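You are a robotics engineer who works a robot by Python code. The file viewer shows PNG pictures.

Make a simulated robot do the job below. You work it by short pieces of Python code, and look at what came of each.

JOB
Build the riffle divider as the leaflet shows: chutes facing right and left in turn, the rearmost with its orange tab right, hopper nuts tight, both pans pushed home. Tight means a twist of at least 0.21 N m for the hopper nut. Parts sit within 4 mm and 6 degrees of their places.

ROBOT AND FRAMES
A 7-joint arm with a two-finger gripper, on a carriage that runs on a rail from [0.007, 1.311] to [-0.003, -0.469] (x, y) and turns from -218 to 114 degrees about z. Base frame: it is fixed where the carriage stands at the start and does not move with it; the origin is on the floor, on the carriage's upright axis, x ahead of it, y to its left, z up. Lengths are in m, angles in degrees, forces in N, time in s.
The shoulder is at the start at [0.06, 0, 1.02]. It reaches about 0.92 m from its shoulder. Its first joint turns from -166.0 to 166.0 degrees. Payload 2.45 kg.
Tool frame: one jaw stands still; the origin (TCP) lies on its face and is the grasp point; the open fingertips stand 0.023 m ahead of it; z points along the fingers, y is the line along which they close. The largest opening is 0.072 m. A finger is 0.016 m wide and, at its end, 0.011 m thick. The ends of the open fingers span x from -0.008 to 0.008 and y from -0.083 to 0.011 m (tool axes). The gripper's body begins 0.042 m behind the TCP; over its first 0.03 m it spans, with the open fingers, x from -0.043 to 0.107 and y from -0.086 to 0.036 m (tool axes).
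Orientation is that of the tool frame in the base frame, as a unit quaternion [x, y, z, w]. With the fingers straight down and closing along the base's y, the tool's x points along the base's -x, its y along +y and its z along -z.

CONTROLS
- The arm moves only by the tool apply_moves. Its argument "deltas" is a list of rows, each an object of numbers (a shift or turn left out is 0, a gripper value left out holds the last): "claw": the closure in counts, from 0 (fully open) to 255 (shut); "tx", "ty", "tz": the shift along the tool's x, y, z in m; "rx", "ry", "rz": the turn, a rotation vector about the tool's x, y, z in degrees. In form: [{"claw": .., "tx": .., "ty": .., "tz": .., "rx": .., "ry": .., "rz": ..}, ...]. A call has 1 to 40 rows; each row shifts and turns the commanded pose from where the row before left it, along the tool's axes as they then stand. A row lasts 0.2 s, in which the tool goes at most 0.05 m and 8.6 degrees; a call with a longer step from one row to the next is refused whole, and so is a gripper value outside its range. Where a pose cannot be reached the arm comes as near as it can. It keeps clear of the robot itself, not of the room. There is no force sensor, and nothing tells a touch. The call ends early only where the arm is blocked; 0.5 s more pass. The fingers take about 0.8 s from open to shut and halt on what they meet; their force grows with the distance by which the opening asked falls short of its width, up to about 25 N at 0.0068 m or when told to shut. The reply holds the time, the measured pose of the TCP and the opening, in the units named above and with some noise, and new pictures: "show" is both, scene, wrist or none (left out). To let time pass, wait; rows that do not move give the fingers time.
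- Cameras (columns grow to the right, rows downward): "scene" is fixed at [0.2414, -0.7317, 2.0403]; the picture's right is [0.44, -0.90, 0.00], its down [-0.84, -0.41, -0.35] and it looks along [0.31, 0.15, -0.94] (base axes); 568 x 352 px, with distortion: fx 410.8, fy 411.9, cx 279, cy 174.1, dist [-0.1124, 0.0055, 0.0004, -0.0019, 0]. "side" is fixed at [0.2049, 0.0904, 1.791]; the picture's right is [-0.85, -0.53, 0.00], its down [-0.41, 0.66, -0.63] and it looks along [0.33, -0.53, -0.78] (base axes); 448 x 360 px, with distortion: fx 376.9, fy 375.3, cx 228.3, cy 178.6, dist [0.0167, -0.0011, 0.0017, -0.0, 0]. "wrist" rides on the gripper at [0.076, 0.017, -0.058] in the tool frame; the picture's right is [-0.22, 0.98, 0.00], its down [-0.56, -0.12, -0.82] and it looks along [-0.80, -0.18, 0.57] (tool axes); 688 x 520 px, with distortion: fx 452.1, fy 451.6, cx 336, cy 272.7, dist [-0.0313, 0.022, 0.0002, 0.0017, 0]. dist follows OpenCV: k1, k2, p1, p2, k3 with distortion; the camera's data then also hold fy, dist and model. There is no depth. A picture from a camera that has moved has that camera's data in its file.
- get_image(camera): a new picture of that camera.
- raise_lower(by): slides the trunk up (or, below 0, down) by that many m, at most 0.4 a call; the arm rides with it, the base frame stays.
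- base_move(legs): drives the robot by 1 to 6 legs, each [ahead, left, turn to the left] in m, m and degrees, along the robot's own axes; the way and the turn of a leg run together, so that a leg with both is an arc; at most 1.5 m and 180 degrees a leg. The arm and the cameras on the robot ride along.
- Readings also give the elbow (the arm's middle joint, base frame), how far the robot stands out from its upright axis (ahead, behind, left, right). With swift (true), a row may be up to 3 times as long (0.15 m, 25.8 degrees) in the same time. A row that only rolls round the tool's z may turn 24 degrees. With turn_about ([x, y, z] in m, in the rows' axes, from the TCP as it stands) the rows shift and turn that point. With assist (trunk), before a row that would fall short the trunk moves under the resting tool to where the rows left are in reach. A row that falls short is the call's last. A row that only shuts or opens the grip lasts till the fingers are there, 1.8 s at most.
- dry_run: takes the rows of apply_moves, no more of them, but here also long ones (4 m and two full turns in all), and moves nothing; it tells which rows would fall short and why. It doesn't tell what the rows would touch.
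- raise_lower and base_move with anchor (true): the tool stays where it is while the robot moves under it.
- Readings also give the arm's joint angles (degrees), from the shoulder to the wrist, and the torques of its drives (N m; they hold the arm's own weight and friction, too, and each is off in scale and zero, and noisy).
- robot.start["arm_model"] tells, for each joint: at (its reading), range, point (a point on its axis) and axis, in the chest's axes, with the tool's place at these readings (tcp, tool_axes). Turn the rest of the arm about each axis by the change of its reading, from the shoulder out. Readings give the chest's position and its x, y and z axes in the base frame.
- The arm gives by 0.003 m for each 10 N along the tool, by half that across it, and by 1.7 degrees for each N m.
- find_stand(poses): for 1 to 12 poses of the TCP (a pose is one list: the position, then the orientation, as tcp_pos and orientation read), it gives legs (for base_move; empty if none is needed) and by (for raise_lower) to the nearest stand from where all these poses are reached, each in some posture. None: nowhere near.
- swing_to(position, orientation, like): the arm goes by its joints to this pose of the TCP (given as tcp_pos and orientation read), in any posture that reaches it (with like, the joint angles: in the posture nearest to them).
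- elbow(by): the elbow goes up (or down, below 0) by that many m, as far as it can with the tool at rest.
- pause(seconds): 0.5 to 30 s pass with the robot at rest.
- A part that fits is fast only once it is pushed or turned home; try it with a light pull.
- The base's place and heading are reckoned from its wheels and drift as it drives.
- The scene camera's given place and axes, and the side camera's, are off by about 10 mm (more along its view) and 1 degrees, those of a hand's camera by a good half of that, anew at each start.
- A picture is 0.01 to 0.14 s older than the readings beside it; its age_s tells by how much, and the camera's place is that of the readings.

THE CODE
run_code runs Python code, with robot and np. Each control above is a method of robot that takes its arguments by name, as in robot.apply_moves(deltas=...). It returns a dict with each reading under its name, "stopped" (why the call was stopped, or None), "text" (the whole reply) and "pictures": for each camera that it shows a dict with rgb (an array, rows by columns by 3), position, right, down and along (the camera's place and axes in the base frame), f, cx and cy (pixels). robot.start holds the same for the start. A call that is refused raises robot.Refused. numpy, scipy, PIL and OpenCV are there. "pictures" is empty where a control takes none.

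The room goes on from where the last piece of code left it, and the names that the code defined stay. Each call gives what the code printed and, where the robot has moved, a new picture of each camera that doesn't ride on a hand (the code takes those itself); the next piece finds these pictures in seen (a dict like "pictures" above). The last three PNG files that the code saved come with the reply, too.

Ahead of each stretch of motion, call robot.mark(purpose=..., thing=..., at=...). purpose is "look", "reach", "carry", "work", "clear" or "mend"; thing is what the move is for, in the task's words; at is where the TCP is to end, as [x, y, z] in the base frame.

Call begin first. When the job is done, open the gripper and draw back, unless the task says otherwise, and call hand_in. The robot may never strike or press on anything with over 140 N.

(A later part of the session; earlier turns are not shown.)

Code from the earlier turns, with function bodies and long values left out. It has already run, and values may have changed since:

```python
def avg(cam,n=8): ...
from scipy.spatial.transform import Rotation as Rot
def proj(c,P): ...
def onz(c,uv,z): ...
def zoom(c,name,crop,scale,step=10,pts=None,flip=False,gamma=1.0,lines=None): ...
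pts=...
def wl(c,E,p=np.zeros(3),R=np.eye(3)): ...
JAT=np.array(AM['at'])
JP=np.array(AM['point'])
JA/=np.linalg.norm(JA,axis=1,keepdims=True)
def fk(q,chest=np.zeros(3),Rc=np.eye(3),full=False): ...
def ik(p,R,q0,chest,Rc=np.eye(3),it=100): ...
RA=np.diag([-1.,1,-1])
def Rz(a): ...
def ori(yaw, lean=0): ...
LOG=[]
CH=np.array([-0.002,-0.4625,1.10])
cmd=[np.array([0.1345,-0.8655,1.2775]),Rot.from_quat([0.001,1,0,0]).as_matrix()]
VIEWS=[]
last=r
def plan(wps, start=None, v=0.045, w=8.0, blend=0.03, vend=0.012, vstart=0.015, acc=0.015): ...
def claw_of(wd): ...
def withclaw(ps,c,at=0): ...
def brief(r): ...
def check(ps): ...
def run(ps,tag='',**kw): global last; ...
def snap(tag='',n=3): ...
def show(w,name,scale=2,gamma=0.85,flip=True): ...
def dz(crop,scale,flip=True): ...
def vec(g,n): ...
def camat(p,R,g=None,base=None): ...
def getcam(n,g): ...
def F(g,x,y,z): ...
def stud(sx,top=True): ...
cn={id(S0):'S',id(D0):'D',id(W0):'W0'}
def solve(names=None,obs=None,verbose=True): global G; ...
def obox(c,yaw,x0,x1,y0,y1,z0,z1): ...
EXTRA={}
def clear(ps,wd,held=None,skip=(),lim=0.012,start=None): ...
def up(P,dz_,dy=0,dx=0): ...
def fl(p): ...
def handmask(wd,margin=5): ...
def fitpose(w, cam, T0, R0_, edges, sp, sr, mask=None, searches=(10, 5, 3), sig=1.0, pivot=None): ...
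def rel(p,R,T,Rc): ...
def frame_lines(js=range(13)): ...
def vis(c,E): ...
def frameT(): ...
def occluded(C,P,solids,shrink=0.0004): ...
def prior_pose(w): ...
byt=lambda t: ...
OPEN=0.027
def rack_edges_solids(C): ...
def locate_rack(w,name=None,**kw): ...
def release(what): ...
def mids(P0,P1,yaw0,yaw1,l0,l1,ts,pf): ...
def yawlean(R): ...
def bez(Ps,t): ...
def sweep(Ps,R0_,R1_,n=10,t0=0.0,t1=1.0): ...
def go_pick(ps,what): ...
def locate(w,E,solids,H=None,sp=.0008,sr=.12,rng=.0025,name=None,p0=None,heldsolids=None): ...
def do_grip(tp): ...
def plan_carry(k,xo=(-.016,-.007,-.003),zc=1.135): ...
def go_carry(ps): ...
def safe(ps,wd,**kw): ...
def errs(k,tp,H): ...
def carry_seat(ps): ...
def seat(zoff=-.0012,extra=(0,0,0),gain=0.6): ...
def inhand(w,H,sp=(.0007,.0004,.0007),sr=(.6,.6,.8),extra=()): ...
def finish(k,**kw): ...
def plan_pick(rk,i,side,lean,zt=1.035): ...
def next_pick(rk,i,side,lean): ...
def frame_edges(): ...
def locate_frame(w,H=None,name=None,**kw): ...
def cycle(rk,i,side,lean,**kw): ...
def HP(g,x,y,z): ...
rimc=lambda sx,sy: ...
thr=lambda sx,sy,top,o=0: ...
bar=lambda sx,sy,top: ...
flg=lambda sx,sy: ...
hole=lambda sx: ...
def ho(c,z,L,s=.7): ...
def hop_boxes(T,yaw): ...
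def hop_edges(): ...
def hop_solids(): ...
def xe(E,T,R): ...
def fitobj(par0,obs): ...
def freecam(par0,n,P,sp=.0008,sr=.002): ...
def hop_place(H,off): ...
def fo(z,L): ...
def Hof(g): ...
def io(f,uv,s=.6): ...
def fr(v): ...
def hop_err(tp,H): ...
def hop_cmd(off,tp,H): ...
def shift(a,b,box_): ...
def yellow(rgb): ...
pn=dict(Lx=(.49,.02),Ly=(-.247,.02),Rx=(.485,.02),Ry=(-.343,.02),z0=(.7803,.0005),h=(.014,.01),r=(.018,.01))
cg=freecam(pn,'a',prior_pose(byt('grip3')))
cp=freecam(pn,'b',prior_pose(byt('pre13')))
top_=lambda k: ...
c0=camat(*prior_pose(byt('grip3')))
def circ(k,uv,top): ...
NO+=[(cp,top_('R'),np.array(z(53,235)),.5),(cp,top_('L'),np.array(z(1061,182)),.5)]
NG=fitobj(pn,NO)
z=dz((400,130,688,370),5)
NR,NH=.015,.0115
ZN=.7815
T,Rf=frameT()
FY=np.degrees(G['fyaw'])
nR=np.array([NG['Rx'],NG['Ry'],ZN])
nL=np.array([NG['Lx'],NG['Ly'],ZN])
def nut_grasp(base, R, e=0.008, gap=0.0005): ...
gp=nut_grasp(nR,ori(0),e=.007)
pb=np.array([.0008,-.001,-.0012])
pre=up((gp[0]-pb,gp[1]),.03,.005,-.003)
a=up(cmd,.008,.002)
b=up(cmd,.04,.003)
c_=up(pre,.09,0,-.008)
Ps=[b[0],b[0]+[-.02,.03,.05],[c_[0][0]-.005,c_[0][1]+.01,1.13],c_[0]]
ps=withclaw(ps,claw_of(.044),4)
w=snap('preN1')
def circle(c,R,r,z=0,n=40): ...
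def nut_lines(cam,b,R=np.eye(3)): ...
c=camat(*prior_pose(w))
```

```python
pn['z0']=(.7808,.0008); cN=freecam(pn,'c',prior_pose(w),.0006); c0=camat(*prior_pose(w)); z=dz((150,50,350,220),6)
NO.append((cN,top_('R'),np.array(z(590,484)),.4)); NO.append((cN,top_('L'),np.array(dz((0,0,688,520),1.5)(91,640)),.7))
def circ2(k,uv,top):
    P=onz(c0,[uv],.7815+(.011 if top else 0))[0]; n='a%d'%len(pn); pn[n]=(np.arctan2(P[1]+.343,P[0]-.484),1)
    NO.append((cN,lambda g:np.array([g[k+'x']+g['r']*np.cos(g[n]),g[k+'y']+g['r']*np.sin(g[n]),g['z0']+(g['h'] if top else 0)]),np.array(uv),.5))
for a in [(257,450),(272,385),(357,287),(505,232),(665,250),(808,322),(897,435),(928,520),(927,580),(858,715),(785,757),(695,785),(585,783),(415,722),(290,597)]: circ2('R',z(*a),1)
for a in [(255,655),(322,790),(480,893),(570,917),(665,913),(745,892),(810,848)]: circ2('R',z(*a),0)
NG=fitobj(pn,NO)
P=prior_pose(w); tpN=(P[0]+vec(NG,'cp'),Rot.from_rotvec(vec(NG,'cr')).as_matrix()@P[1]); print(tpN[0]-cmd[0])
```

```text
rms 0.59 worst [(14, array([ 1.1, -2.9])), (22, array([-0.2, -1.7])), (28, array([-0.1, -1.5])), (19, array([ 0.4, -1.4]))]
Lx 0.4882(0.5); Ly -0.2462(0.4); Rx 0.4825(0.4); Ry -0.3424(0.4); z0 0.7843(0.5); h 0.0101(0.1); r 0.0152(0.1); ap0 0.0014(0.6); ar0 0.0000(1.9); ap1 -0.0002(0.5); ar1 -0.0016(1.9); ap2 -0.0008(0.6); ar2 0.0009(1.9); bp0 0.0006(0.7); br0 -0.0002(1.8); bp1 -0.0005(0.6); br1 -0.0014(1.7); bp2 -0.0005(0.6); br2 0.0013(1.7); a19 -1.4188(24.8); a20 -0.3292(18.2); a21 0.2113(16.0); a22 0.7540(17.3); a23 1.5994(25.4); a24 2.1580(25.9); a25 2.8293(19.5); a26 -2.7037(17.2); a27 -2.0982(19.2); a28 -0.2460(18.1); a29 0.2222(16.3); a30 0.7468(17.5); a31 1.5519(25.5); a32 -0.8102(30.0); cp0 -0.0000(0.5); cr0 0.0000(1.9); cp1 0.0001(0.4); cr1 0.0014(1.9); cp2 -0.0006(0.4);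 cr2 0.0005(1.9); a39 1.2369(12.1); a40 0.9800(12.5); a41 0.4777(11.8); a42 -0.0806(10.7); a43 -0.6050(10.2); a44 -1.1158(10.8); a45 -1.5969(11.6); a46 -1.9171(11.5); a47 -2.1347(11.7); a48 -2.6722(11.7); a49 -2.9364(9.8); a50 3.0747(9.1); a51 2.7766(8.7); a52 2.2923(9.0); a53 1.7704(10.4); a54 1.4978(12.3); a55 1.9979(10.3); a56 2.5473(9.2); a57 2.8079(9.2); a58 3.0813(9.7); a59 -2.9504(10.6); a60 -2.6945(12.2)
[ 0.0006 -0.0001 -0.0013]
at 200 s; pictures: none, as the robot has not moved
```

```python
NR,NH,ND=.0152,.014,.010; ZN=.7804
nR=np.array([NG['Rx'],NG['Ry'],ZN]); nL=np.array([NG['Lx'],NG['Ly'],ZN])
def nut_lines(cam,b,R=np.eye(3)): return [proj(cam,circle(b,R,r,z)) for r,z in((NR,NH-ND),(NR,NH),(.0032,NH))]
gp=nut_grasp(nR,ori(0),e=.007,gap=.0003); g2=(cmd[0]+(gp[0]-tpN[0]),gp[1]@tpN[1].T@cmd[1])
ps=plan([up(g2,0.010,0.003)+(0.005,),g2],v=0.015,vend=0.006)+[(g2[0],g2[1],255)]
run(ps,'gripN1'); w=snap('gripN1')
def nut_edges():
    t=np.linspace(0,2*np.pi,49); E=[]
    for r,z,k in((NR-.0002,NH,'step'),(.0032,NH,'step'),(NR-.0002,NH-ND,'step')):
        P=np.c_[r*np.cos(t),r*np.sin(t),np.full(49,z)]; E+=[(P[i],P[i+1],k,1) for i in range(48)]
    return E
def nut_in(w,cam,b,R,sp,sr,mask,name=None,solids=()):
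    S=[circle(np.zeros(3),np.eye(3),NR-.0004,z,24) for z in(NH-ND+.0002,NH-.0002)]; E=nut_edges(); Cl=R.T@(cam['position']-b)
    P=np.array([(e[0]+e[1])/2 for e in E]); occ=occluded(Cl,P,[np.concatenate(S)],0)
    if len(solids): occ|=occluded(cam['position'],P@R.T+b,solids)
    E=[e for e,o in zip(E,occ) if not o]
    T,Rn,info,U=fitpose(w,cam,b,R,E,sp,sr,mask,searches=(7,4,2.5),pivot=(0,0,NH)); print('nut:',info)
    if name: zoom(w,name,(120,60,420,330),4,step=0,flip=True,gamma=.7,lines=nut_lines(cam,T,Rn),pts=U)
    return T,Rn
HN=rel(*gp,nR,np.eye(3)); HN[0][1]=-w['grip']/2
HN=nut_in(w,getcam('T',G),*HN,(.001,.0005,.001),(.4,.4,.01),handmask(w['grip'],1),'a.png'); print(HN[0])
```

```text
gripN1 4 rows t 202.0 tcp [ 0.481  -0.3276  0.8113] err(mm) [-0.9 -0.8 -0.4] rot(deg) [ 0.21 -0.04  0.45] grip 0.0282 q [-14.9, 54.3, 3.6, 115.9, -19.5, 11.8, 29.7] tq [-1.64, -21.92, 0.33, -1.47, 0.15, 0.16, -0.25] chest z 1.100 stopped None
nut: n 92 med 0.29 px; shift mm [ 0.3 -0.3 -0.2] (sd [0.2 0.1 0.2]) turn deg [-0.08 -0.07 -0.  ] (sd [0.32 0.27 0.01])
[-0.0003 -0.0144  0.0302]
at 202 s; pictures: scene, side, a.png
```

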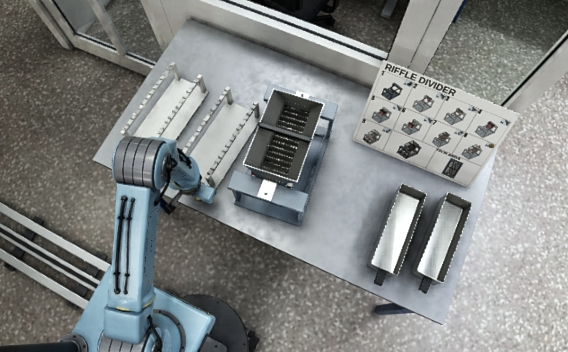

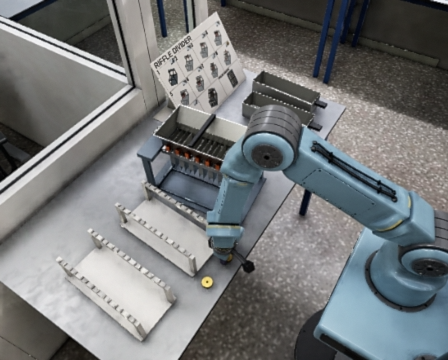

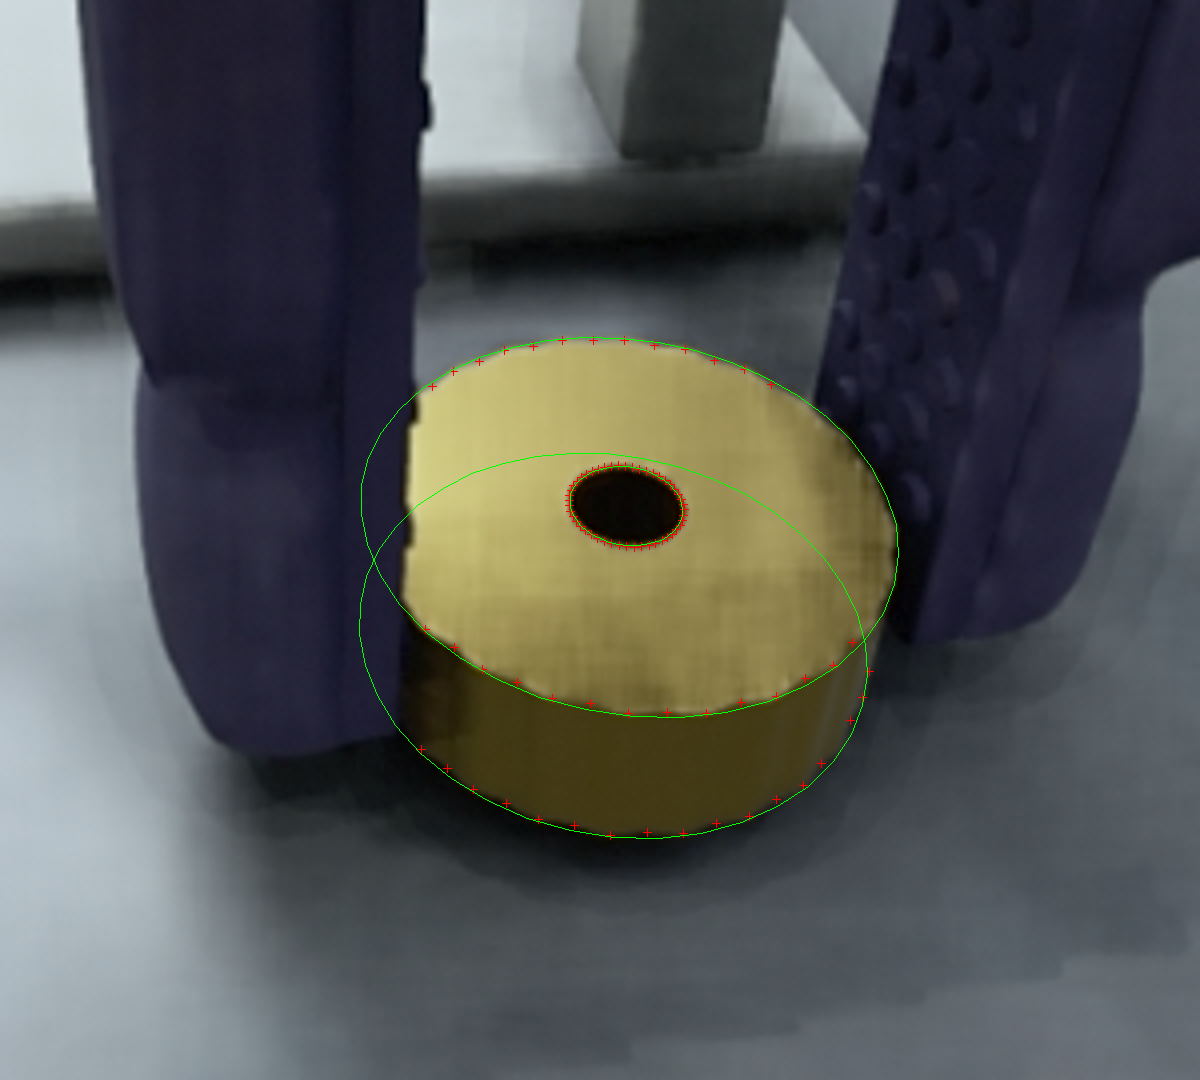

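```python
NPTS=np.r_[circle(np.zeros(3),np.eye(3),NR,NH-ND),circle(np.zeros(3),np.eye(3),NR,NH),circle(np.zeros(3),np.eye(3),.007,0)]
def studxy(s): return F(G,s*G['xs'],0,0)
def nut_pose(s,zbase,R,H=None,off=(0,0,0)):
    H=H or HN; return studxy(s)+[0,0,zbase]+off-R@H[0],R
R1=ori(140); b1=np.array([.0005,-.0008,-.001])
hov=nut_pose(-1,G['zs']+.024,R1,off=-b1)
l=(cmd[0]+[-.012,0,.12],cmd[1])
Ps=[l[0],l[0]+[-.01,-.01,.14],hov[0]+[-.04,.06,.06],hov[0]+[0,0,.02]]
ps=plan([(cmd[0]+[-.002,0,.03],cmd[1],.015),l+(.03,)]+sweep(Ps,l[1],R1,n=12,t0=.05)+[(Ps[-1],R1,.01),hov],vstart=.01,vend=.01)
print(len(ps),clear(ps[1:],.029,NPTS@HN[1].T+HN[0],start=ps[0],lim=.03),check(ps))
q=last['joint angles']
for e in ps: q,er=ik(e[0],e[1],q,CH)
print(np.round(q))
```

```text
23 reach 0.495; wrist-rackB0 12.1@0, mov-hopend-1 14.8@21, housing-rackB0 23.6@0, held-hopend-1 23.8@21, held-stud-1 25.1@21 every row is in reach
[  45.   36.   45.  109.  -49.   57. -138.]
at 202 s; pictures: scene, side
```

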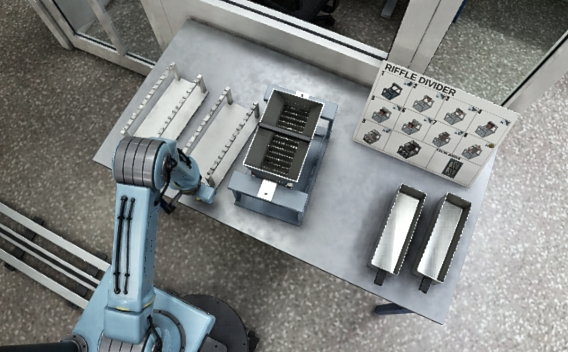

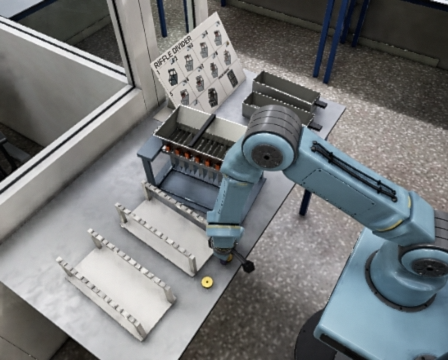

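```python
robot.mark(purpose='carry',thing='first hopper nut',at=fl(nut_pose(-1,G['zs'],R1)[0]))
run(ps,'hovN1'); w=snap('hovN1')
HN=nut_in(w,getcam('T',G),*HN,(.0003,.0003,.0003),(.4,.4,.01),handmask(w['grip'],1)); print(HN[0])
c=camat(*prior_pose(w))
zoom(w,'a.png',(0,0,688,520),2,step=0,flip=True,gamma=.8,lines=wl(c,vis(c,frame_lines([])))+[proj(c,circle(studxy(-1),np.eye(3),.003,z)) for z in(G['zs'],G['ztop']+.003)])
zoom(w,'b.png',(200,0,360,140),8,flip=True,gamma=.8)
```

```text
hovN1 23 rows t 207.1 tcp [ 0.5219 -0.5717  1.0397] err(mm) [ 0.8 -1.  -1.9] rot(deg) [ 0.35 -0.37 -0.13] grip 0.0282 q [45.6, 36.6, 45.6, 108.8, -49.0, 57.0, -137.8] tq [-1.51, -18.45, 3.9, -4.83, 0.21, -0.12, -0.23] chest z 1.099 stopped None
nut: n 88 med 0.34 px; shift mm [ 0.1 -0.  -0.1] (sd [0.1 0.1 0.2]) turn deg [-0.01 -0.06 -0.  ] (sd [0.33 0.27 0.01])
[-0.0003 -0.0144  0.0302]
at 207 s; pictures: scene, side, a.png, b.png
```

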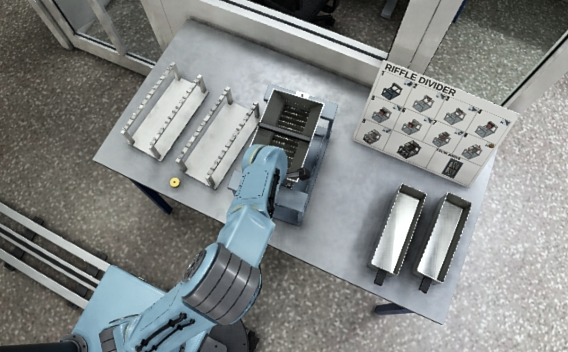

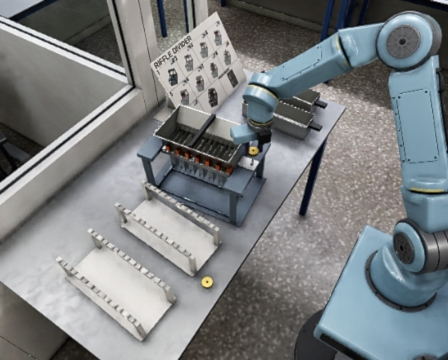

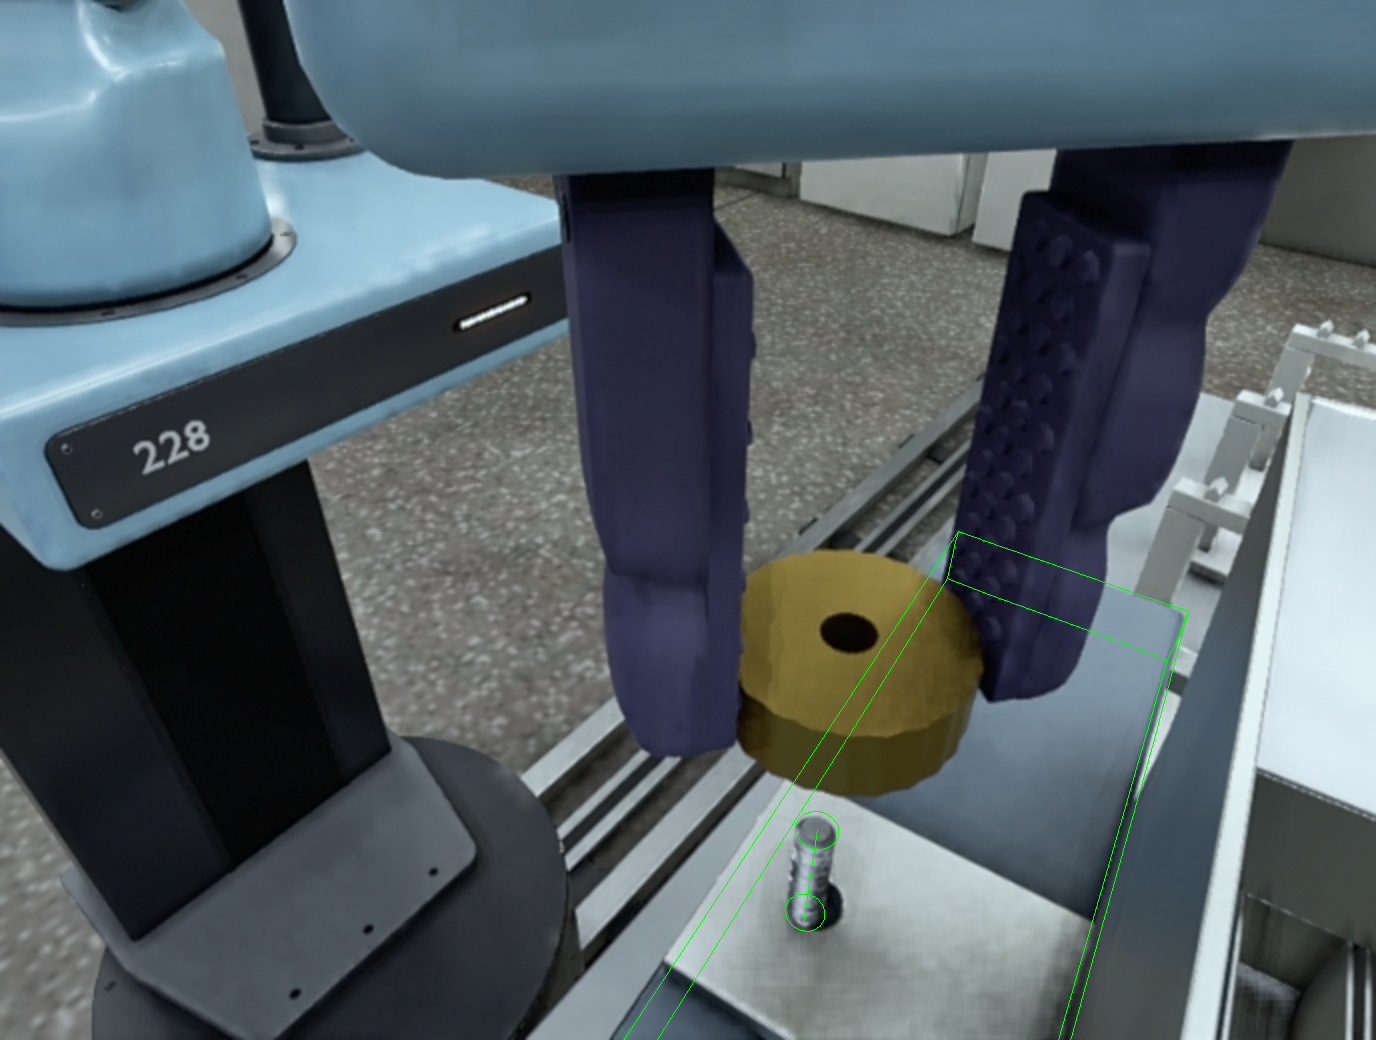

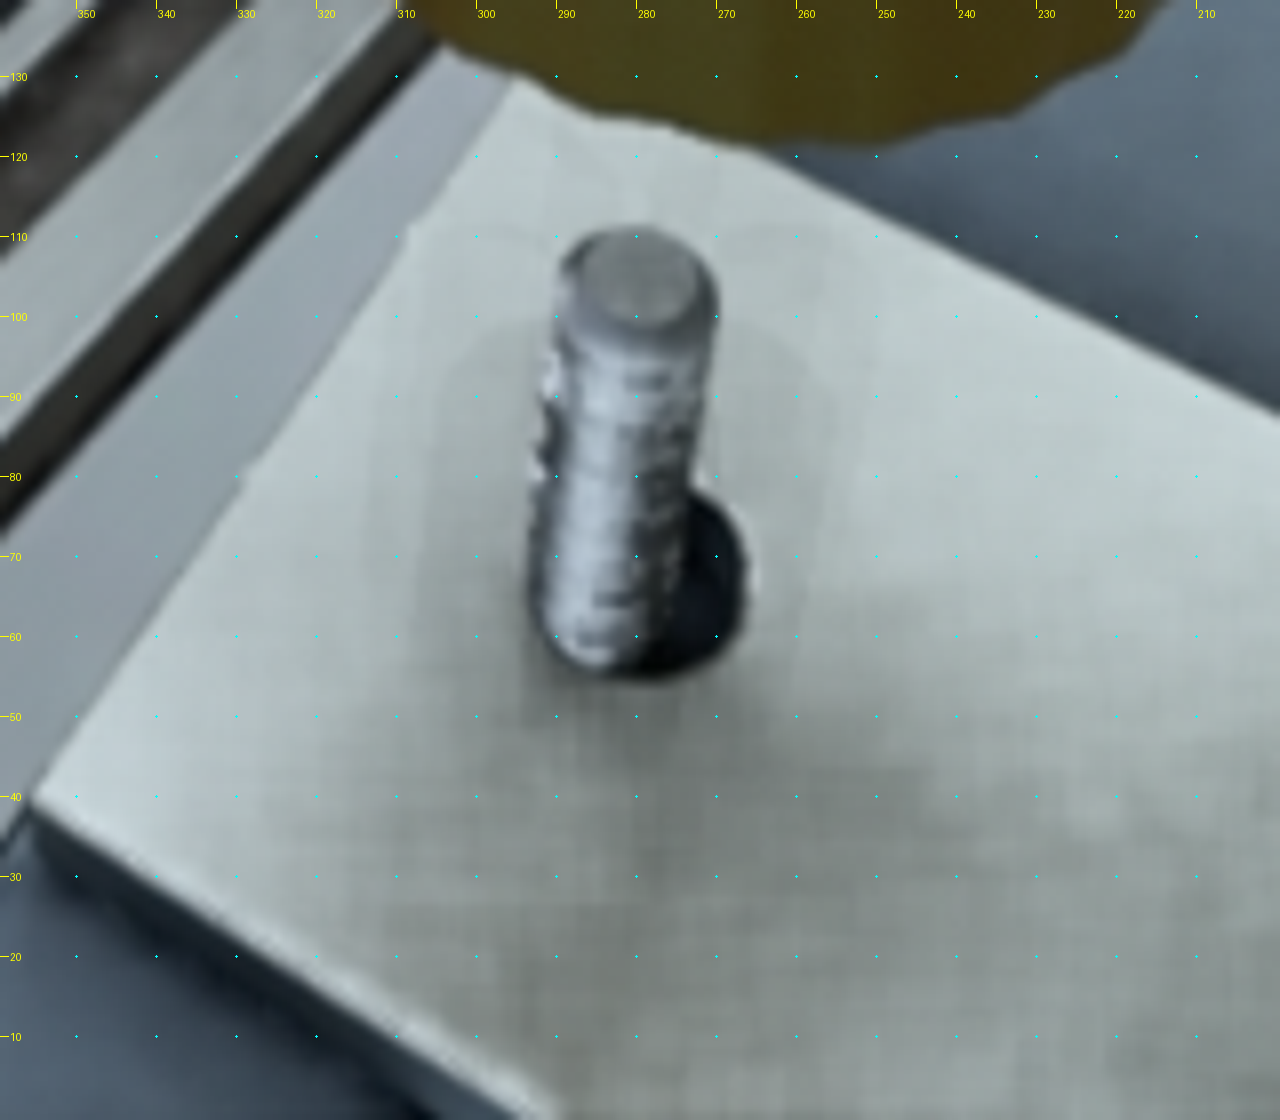

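```python
def regress(q):
    # gravity torque regressor: mass and first moments of each link
    R=np.eye(3); t=np.zeros(3); Ps=[];As=[];Rs=[]
    for i in range(7):
        Ps.append(R@JP[i]+t); As.append(R@JA[i]); Ri=Rot.from_rotvec(JA[i]*np.radians(q[i]-JAT[i])).as_matrix()
        t=t+R@(JP[i]-Ri@JP[i]); R=R@Ri; Rs.append(R)
    Y=np.zeros((7,21)); gz=np.array([0,0,9.81])
    for j in range(7):
        for l in range(max(j,0),7):
            for k in range(3): Y[j,3*l+k]=As[j]@np.cross(Rs[l][:,k],gz)
    return Y
freeL=[L for L in LOG if L['tag'][:3] in('pre','hov','top','ent','v1','v2') and 'H' not in L['tag'][3:] or L['tag']=='preH']
def fitgrav():
    global GM
    GM=[]
    Ys=np.array([regress(L['r']['joint angles']) for L in freeL]); Tq=np.array([L['r']['joint torques'] for L in freeL])
    for j in range(7):
        A=np.c_[Ys[:,j,:],np.ones(len(Ys))*5]; x=np.linalg.solve(A.T@A+.3*np.eye(22),A.T@Tq[:,j]); GM.append(x)
        print(j,np.round(np.std(A@x-Tq[:,j]),2),end='; ')
    print(len(freeL))
fitgrav()
def ext(r):
    q=r['joint angles']; Y=regress(q); d=np.array(r['joint torques'])-np.array([np.r_[Y[j],5]@GM[j] for j in range(7)])
    p,R,Ps,As=fk(q,full=True); pt=p+R[:,2]*.02; J=np.cross(As,pt-Ps); Wt=1/np.array([.35,.35,.3,.25,.08,.15,1.])
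    Fh=-np.linalg.lstsq(J*Wt[:,None],d*Wt,rcond=None)[0]
    return Fh,d
def feel(r=None):
    r=r or last; Fh,d=ext(r); return 'force on hand %s N, j7 %.2f Nm'%(np.round(Fh,1),d[6])
for L in LOG[-12:]: print(L['tag'],feel(L['r']))
def by_point(w,uv,P):
    # true tool pose from one seen point whose height is known
    p,R=prior_pose(w); c=camat(p,R); Q=onz(c,[uv],P[2])[0]; return p+(P-Q),R
z=dz((200,0,360,140),8)
tp=by_point(w,z(640,273),stud(-1)(G)); print('true-cmd',tp[0]-cmd[0],by_point(w,z(606,598),studxy(-1)+[0,0,G['ztop']+.003])[0]-cmd[0],prior_pose(w)[0]-cmd[0])
```

```text
0 0.34; 1 0.29; 2 0.2; 3 0.22; 4 0.05; 5 0.07; 6 0.04; 35
hov13 force on hand [-0.   0.1 -0.8] N, j7 0.04 Nm
seat13 force on hand [-0.1  0.  -0.1] N, j7 0.06 Nm
open force on hand [0.1 0.2 0.5] N, j7 0.00 Nm
preH force on hand [ 0.3 -0.1  0. ] N, j7 0.05 Nm
gripH force on hand [-0.4  0.1  0.5] N, j7 -0.03 Nm
hovH force on hand [-0.   0.1 -2.9] N, j7 -0.04 Nm
hovH2 force on hand [-0.8  0.2 -2.4] N, j7 -0.02 Nm
seatH force on hand [-2.5 -0.5  0.4] N, j7 -0.11 Nm
open force on hand [-0.3  0.2  1. ] N, j7 0.05 Nm
preN1 force on hand [ 0.3 -0.4 -0.3] N, j7 0.04 Nm
gripN1 force on hand [ 0.5 -0.4  0.2] N, j7 0.02 Nm
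hovN1 force on hand [-0.2 -0.1 -0.4] N, j7 0.04 Nm
true-cmd [ 0.0011 -0.0008 -0.001 ] [ 0.0008 -0.0012 -0.001 ] [ 0.0008 -0.0006 -0.001 ]
at 207 s; pictures: none, as the robot has not moved
```

```python
import inspect
w=snap('n1hover2')
show(w,'w.png',scale=1.5)
from PIL import Image
s=avg('scene',6); d=avg('side',6)
Image.fromarray(np.uint8(np.clip(s['rgb'] if isinstance(s,dict) else s,0,255))).resize((568*2,352*2),Image.LANCZOS).save('s.png')
Image.fromarray(np.uint8(np.clip(d['rgb'] if isinstance(d,dict) else d,0,255))).resize((448*2,360*2),Image.LANCZOS).save('d.png')
```

```text
at 207 s; pictures: w.png, s.png, d.png
```

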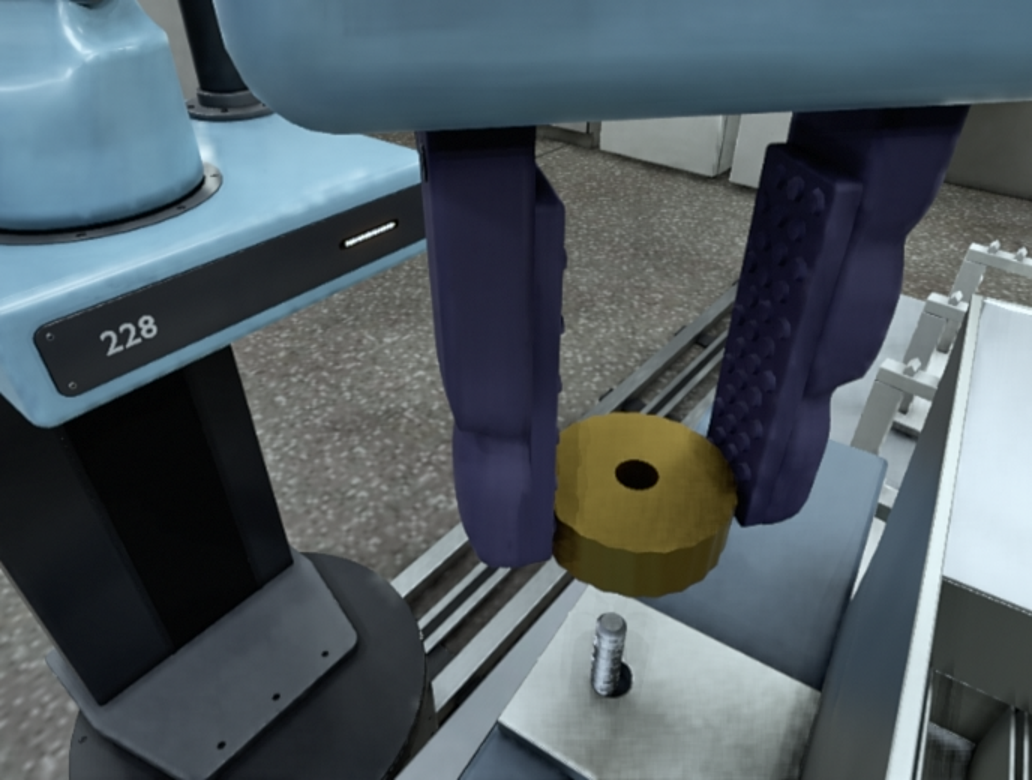

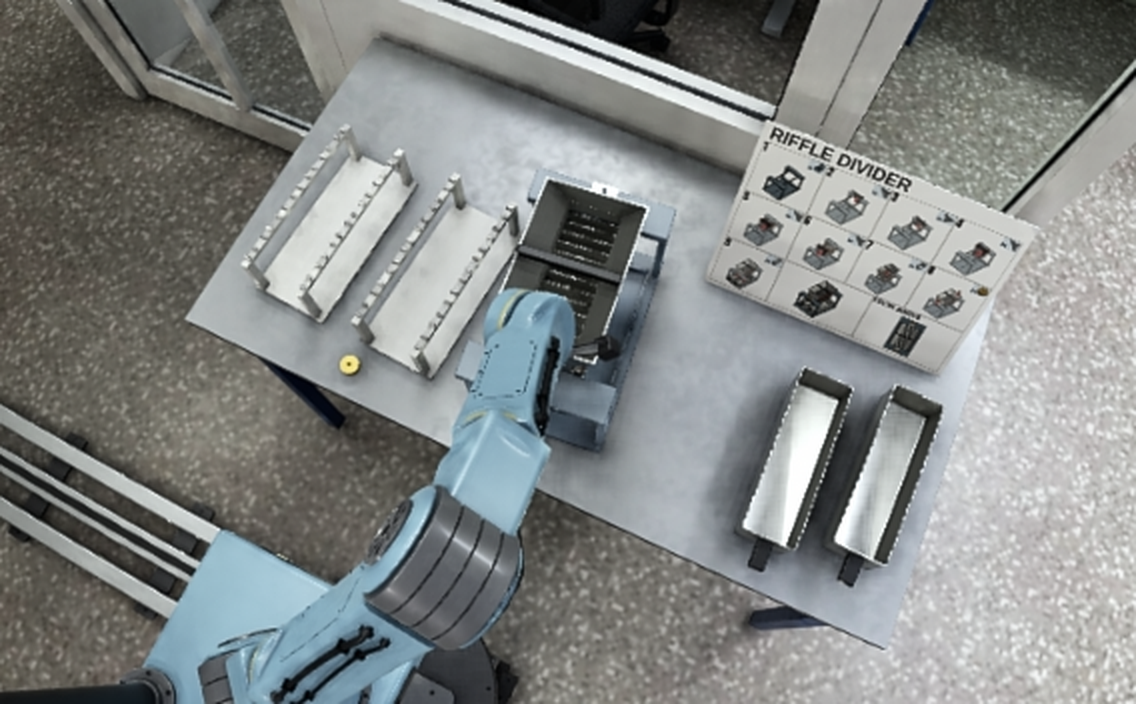

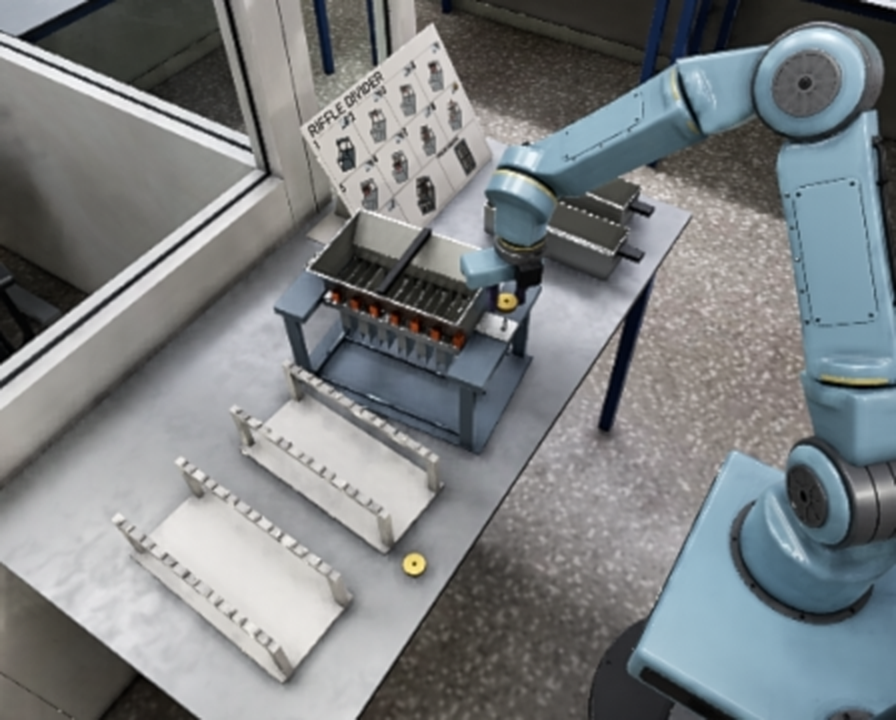

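```python
print(tp, cmd[0], studxy(-1), G['zs'])
nb=tp+R1@HN[0] if np.shape(tp)==(3,) else tp[0]+tp[1]@HN[0]
print('nut base true',nb, 'offset to stud',(nb-studxy(-1))[:2]*1000, nb[2]-G['zs'])
print(feel())
```

```text
(array([ 0.5221, -0.5714,  1.0406]), array([[ 0.7647, -0.6444,  0.0052],
       [-0.6444, -0.7647,  0.0052],
       [ 0.0007, -0.0073, -1.    ]])) [ 0.5211 -0.5707  1.0416] [ 0.5306 -0.5603  0.    ] 0.9863908837054012
Traceback (most recent call last):
  File "code82", line 2, in <module>
    nb=tp+R1@HN[0] if np.shape(tp)==(3,) else tp[0]+tp[1]@HN[0]
                      ~~~~~~~~^^^^
ValueError: setting an array element with a sequence. The requested array has an inhomogeneous shape after 2 dimensions. The detected shape was (2, 3) + inhomogeneous part.
at 207 s; pictures: none, as the robot has not moved
```

```python
nb=tp[0]+tp[1]@HN[0]
print('nut base true',nb, 'offset to stud',(nb-studxy(-1))[:2]*1000, nb[2]-G['zs'])
print(feel())
print(tp[1]@HN[1])
nb_cmd=cmd[0]+cmd[1]@HN[0]; print(nb_cmd, nb-nb_cmd)
```

```text
nut base true [ 0.5313 -0.56    1.0104] offset to stud [0.6863 0.2329] 0.024044783266210956
force on hand [-0.2 -0.1 -0.4] N, j7 0.04 Nm
[[-0.7647 -0.6444 -0.0046]
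 [ 0.6444 -0.7647 -0.008 ]
 [ 0.0016 -0.009   1.    ]]
[ 0.5301 -0.5594  1.0113] [ 0.0012 -0.0006 -0.0009]
at 207 s; pictures: none, as the robot has not moved
```

```python
OFF=nb-nb_cmd   # true minus commanded, at the nut
P=nut_pose(-1,G['zs']-0.002,R1,off=-OFF)
Pm=nut_pose(-1,G['zs']+0.008,R1,off=-OFF)
robot.mark(purpose='carry',thing='first hopper nut',at=[float(x) for x in P[0]])
ps=plan([(Pm[0],R1,.005),P],v=0.010,vstart=.006,vend=.002,acc=.002)
run(ps,'n1on'); print(feel())
w=snap('n1on'); show(w,'w.png',scale=1.5)
```

```text
n1on 6 rows t 208.6 tcp [ 0.5217 -0.5719  1.0146] err(mm) [ 1.3 -1.  -0.9] rot(deg) [ 0.43 -0.16  0.38] grip 0.0282 q [44.3, 38.8, 43.7, 110.1, -50.6, 53.3, -135.0] tq [-1.24, -18.97, 4.09, -4.59, 0.18, -0.13, -0.2] chest z 1.099 stopped None
force on hand [-0.3  0.1 -0.6] N, j7 0.07 Nm
at 209 s; pictures: scene, side, w.png
```

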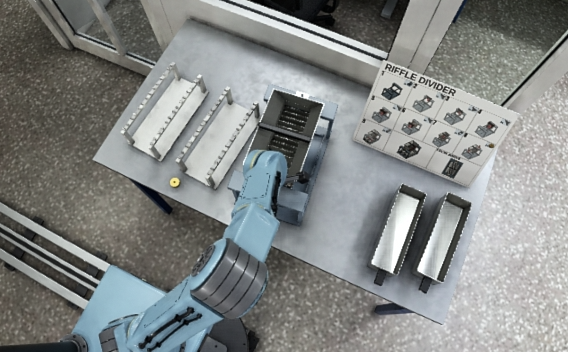

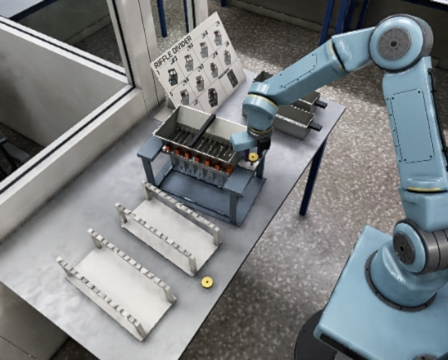

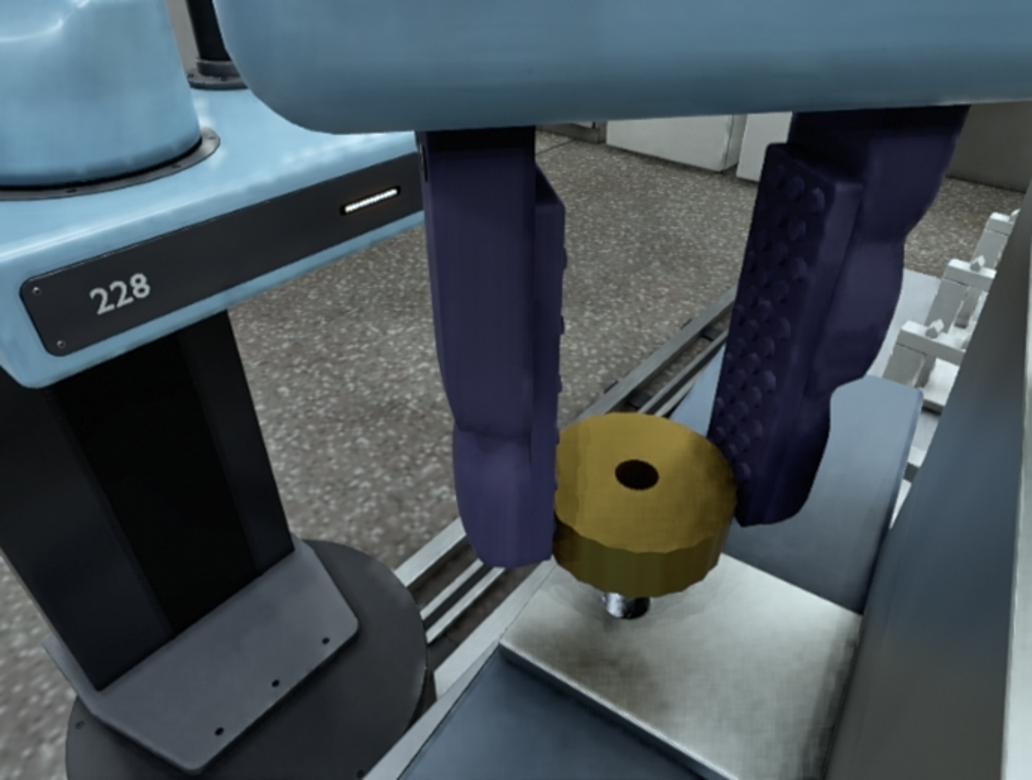

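```python
def zb_now(): return (cmd[0]+cmd[1]@HN[0]+OFF)[2]
robot.mark(purpose='carry',thing='first hopper nut',at=[float(x) for x in nut_pose(-1,0.970,R1,off=-OFF)[0]])
for k in range(7):
    z=zb_now()
    dz_=min(0.003,z-0.9645)
    if dz_<=0: break
    run([(cmd[0]-[0,0,dz_],R1)],'n1dn'); Fh,d=ext(last); print(round(zb_now(),4),feel())
    if np.linalg.norm(Fh)>2.5: break
w=snap('n1dn'); show(w,'w.png',scale=1.5)
```

```text
n1dn 1 rows t 209.3 tcp [ 0.521  -0.5728  1.012 ] err(mm) [ 0.6 -1.9 -0.5] rot(deg) [ 0.43 -0.16  0.38] grip 0.0282 q [44.2, 39.1, 43.4, 110.3, -50.8, 52.8, -134.6] tq [-1.58, -18.97, 3.76, -4.54, 0.13, -0.16, -0.2] chest z 1.099 stopped None
0.9814 force on hand [-0.5  0.2 -0. ] N, j7 0.07 Nm
n1dn 1 rows t 209.8 tcp [ 0.5201 -0.5715  1.0078] err(mm) [-0.3 -0.6 -1.7] rot(deg) [ 0.43 -0.16  0.38] grip 0.0282 q [44.0, 39.3, 43.2, 110.5, -51.0, 52.4, -134.2] tq [-0.83, -19.02, 4.23, -4.39, 0.23, -0.08, -0.29] chest z 1.099 stopped None
0.9784 force on hand [ 0.2  0.1 -0.8] N, j7 -0.02 Nm
n1dn 1 rows t 210.4 tcp [ 0.5205 -0.5714  1.0065] err(mm) [ 0.1 -0.5 -0. ] rot(deg) [ 0.43 -0.16  0.38] grip 0.0282 q [43.8, 39.7, 42.9, 110.5, -51.2, 52.0, -133.9] tq [-1.53, -19.48, 4.39, -4.74, 0.19, -0.08, -0.28] chest z 1.099 stopped None
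0.9754 force on hand [-0.4 -0.2 -1.5] N, j7 -0.01 Nm
n1dn 1 rows t 210.8 tcp [ 0.5206 -0.5713  1.0034] err(mm) [ 0.2 -0.4 -0.1] rot(deg) [ 0.43 -0.16  0.38] grip 0.0282 q [43.7, 39.9, 42.7, 110.6, -51.3, 51.7, -133.6] tq [-1.7, -19.7, 4.13, -4.35, 0.13, -0.13, -0.27] chest z 1.099 stopped None
0.9724 force on hand [-0.2 -0.  -1.2] N, j7 0.00 Nm
n1dn 1 rows t 211.2 tcp [ 0.5219 -0.5718  1.0008] err(mm) [ 1.5 -0.9  0.3] rot(deg) [ 0.39 -0.26  0.38] grip 0.0282 q [43.6, 40.0, 42.6, 110.6, -51.5, 51.4, -133.3] tq [-0.76, -17.1, 3.17, -3.51, 0.21, -0.06, -0.23] chest z 1.099 stopped None
0.9694 force on hand [0.  0.4 4.3] N, j7 0.04 Nm
at 211 s; pictures: scene, side, w.png
```

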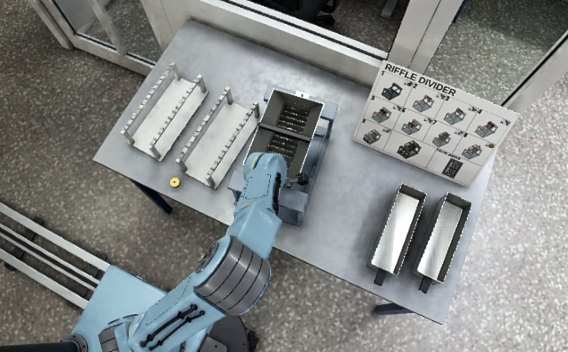

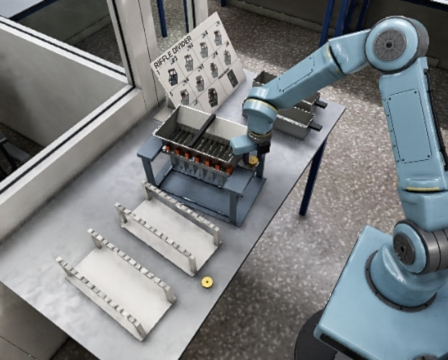

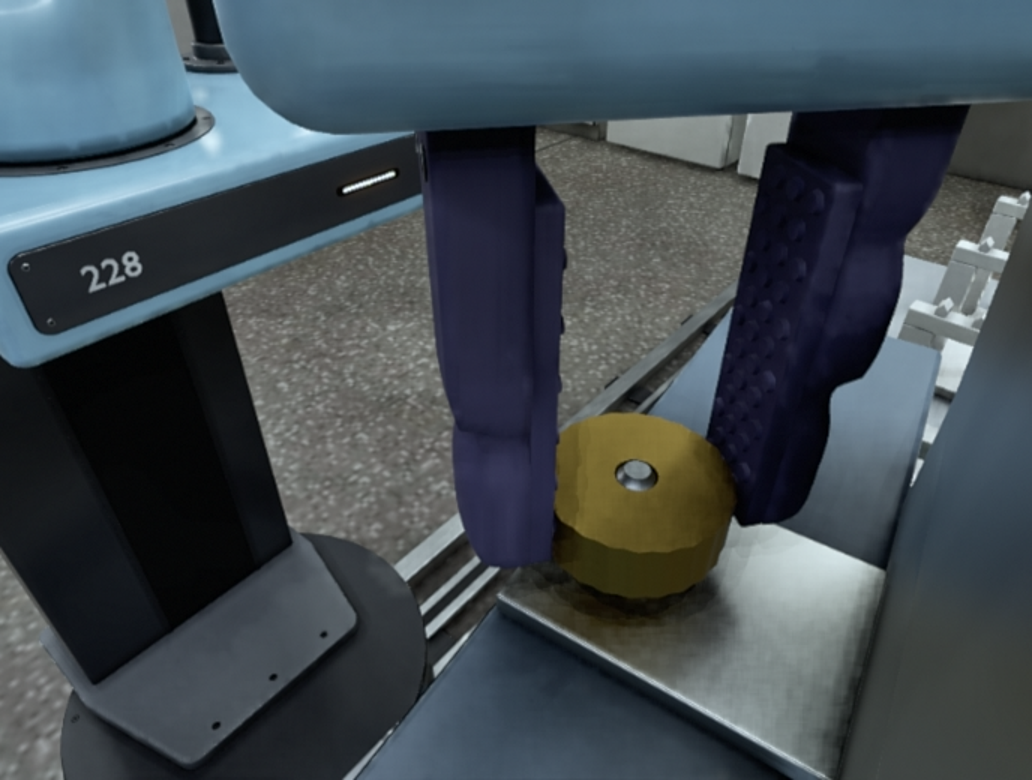

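```python
def spin(steps,about,dzs=None,tag='spin',claw=None,**kw):
    # turns about the tool's z through the point 'about' (tool axes); steps in degrees, + is clockwise from above
    global last
    rows=[]
    for i,a in enumerate(steps):
        r={'rz':float(a)}
        if dzs is not None and dzs[i]: r['tz']=float(dzs[i])
        if claw is not None and i==0: r['claw']=float(claw)
        rows.append(r)
    r=robot.apply_moves(deltas=rows,turn_about=[float(x) for x in about],**kw); last=r
    c=cmd[0]+cmd[1]@np.array(about); R=cmd[1]@Rz(float(np.sum(steps)))
    if dzs is not None: c=c+R[:,2]*np.sum(dzs)
    cmd[0],cmd[1]=c-R@np.array(about),R
    LOG.append(dict(tag=tag,cmd=(cmd[0].copy(),cmd[1].copy()),r={k:v for k,v in r.items() if k!='pictures'}))
    print(tag,len(rows),'rows',brief(r))
    if r['stopped'] or 'short' in r['text']:
        print(r['text']); raise RuntimeError('stopped')
    return r
def yaw_now(R=None):
    R=cmd[1] if R is None else R
    M=R@RA.T; return np.degrees(np.arctan2(M[1,0],M[0,0]))
print(yaw_now(), feel())
c=cmd[0]+cmd[1]@HN[0]
robot.mark(purpose='work',thing='first hopper nut',at=[float(x) for x in c-ori(-160)@HN[0]])
try:
    spin([10,16,18,18,16,12],HN[0],tag='n1t')
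except robot.Refused as e:
    print('refused',e)
print(yaw_now(), feel())
w=snap('n1t'); show(w,'w.png',scale=1.5)
```

```text
140.0 force on hand [0.  0.4 4.3] N, j7 0.04 Nm
refused row 1 steps farther than a row can; nothing moved
140.0 force on hand [0.  0.4 4.3] N, j7 0.04 Nm
at 211 s; pictures: scene, side, w.png
```

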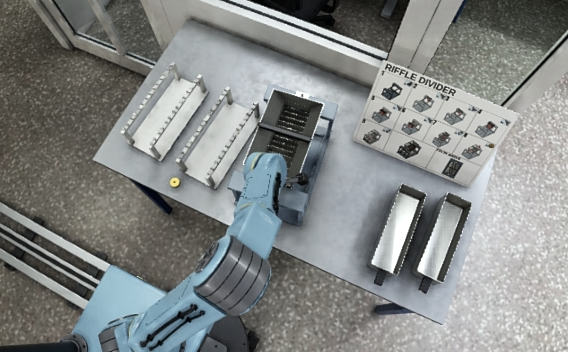

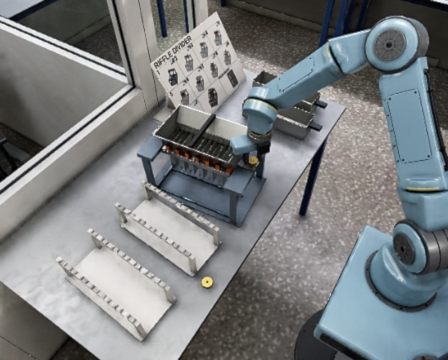

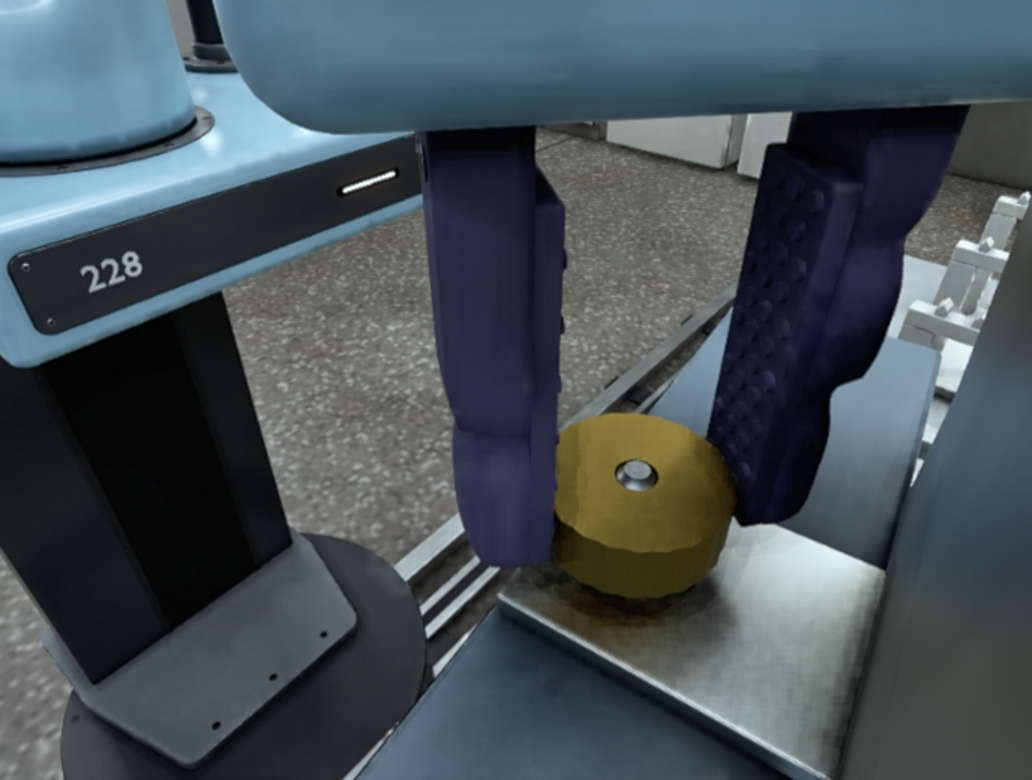

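```python
spin([90/11]*11,HN[0],tag='n1t')
print(yaw_now(), feel())
w=snap('n1t'); show(w,'w.png',scale=1.5)
```

```text
n1t 11 rows t 213.8 tcp [ 0.5186 -0.5515  1.0026] err(mm) [ 0.5 -0.8  2.1] rot(deg) [-0.06 -0.15  0.41] grip 0.0282 q [27.9, 34.2, 23.0, 112.0, -32.4, 43.8, -53.5] tq [-1.31, -17.58, 1.96, -3.77, 0.28, 0.18, -0.27] chest z 1.100 stopped None
49.99999999999997 force on hand [ 0.5 -0.9  3.8] N, j7 0.00 Nm
at 214 s; pictures: scene, side, w.png
```

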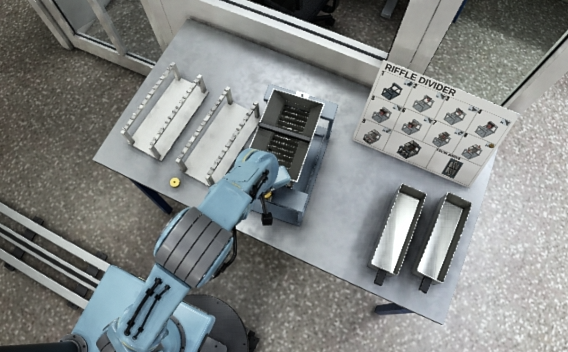

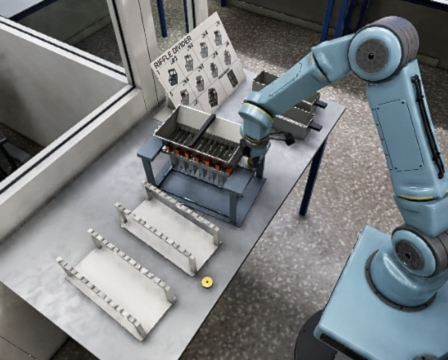

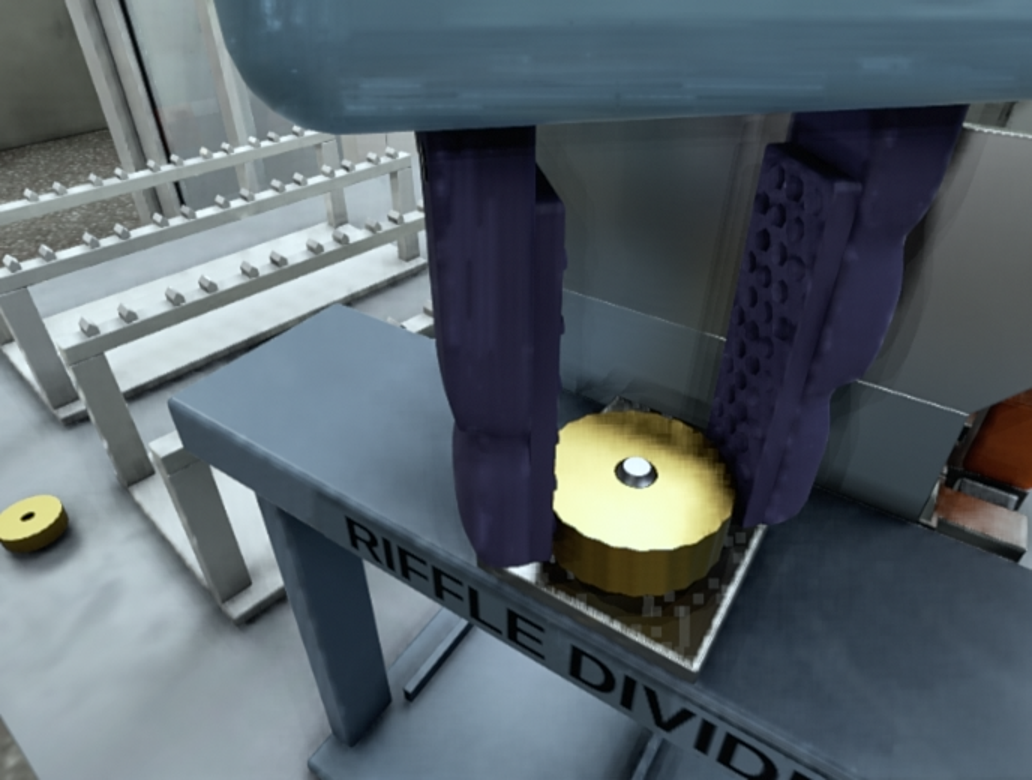

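```python
a=byt('n1dn'); b=byt('n1t') 
a=[v for v in VIEWS if v['tag']=='n1dn'][-1]; b=[v for v in VIEWS if v['tag']=='n1t'][-1]
crop=(200,110,340,260)
zoom(a,'a.png',crop,7,step=10,flip=True); zoom(b,'b.png',crop,7,step=10,flip=True)
T=getcam('T',G)
for h in (0,0.001,0.002): print(h,proj(T,[HN[0]+[0,0,-NH-h]]))
```

```text
0 [[262.9474 203.3202]]
0.001 [[262.5204 206.497 ]]
0.002 [[262.0889 209.7104]]
at 214 s; pictures: a.png, b.png
```

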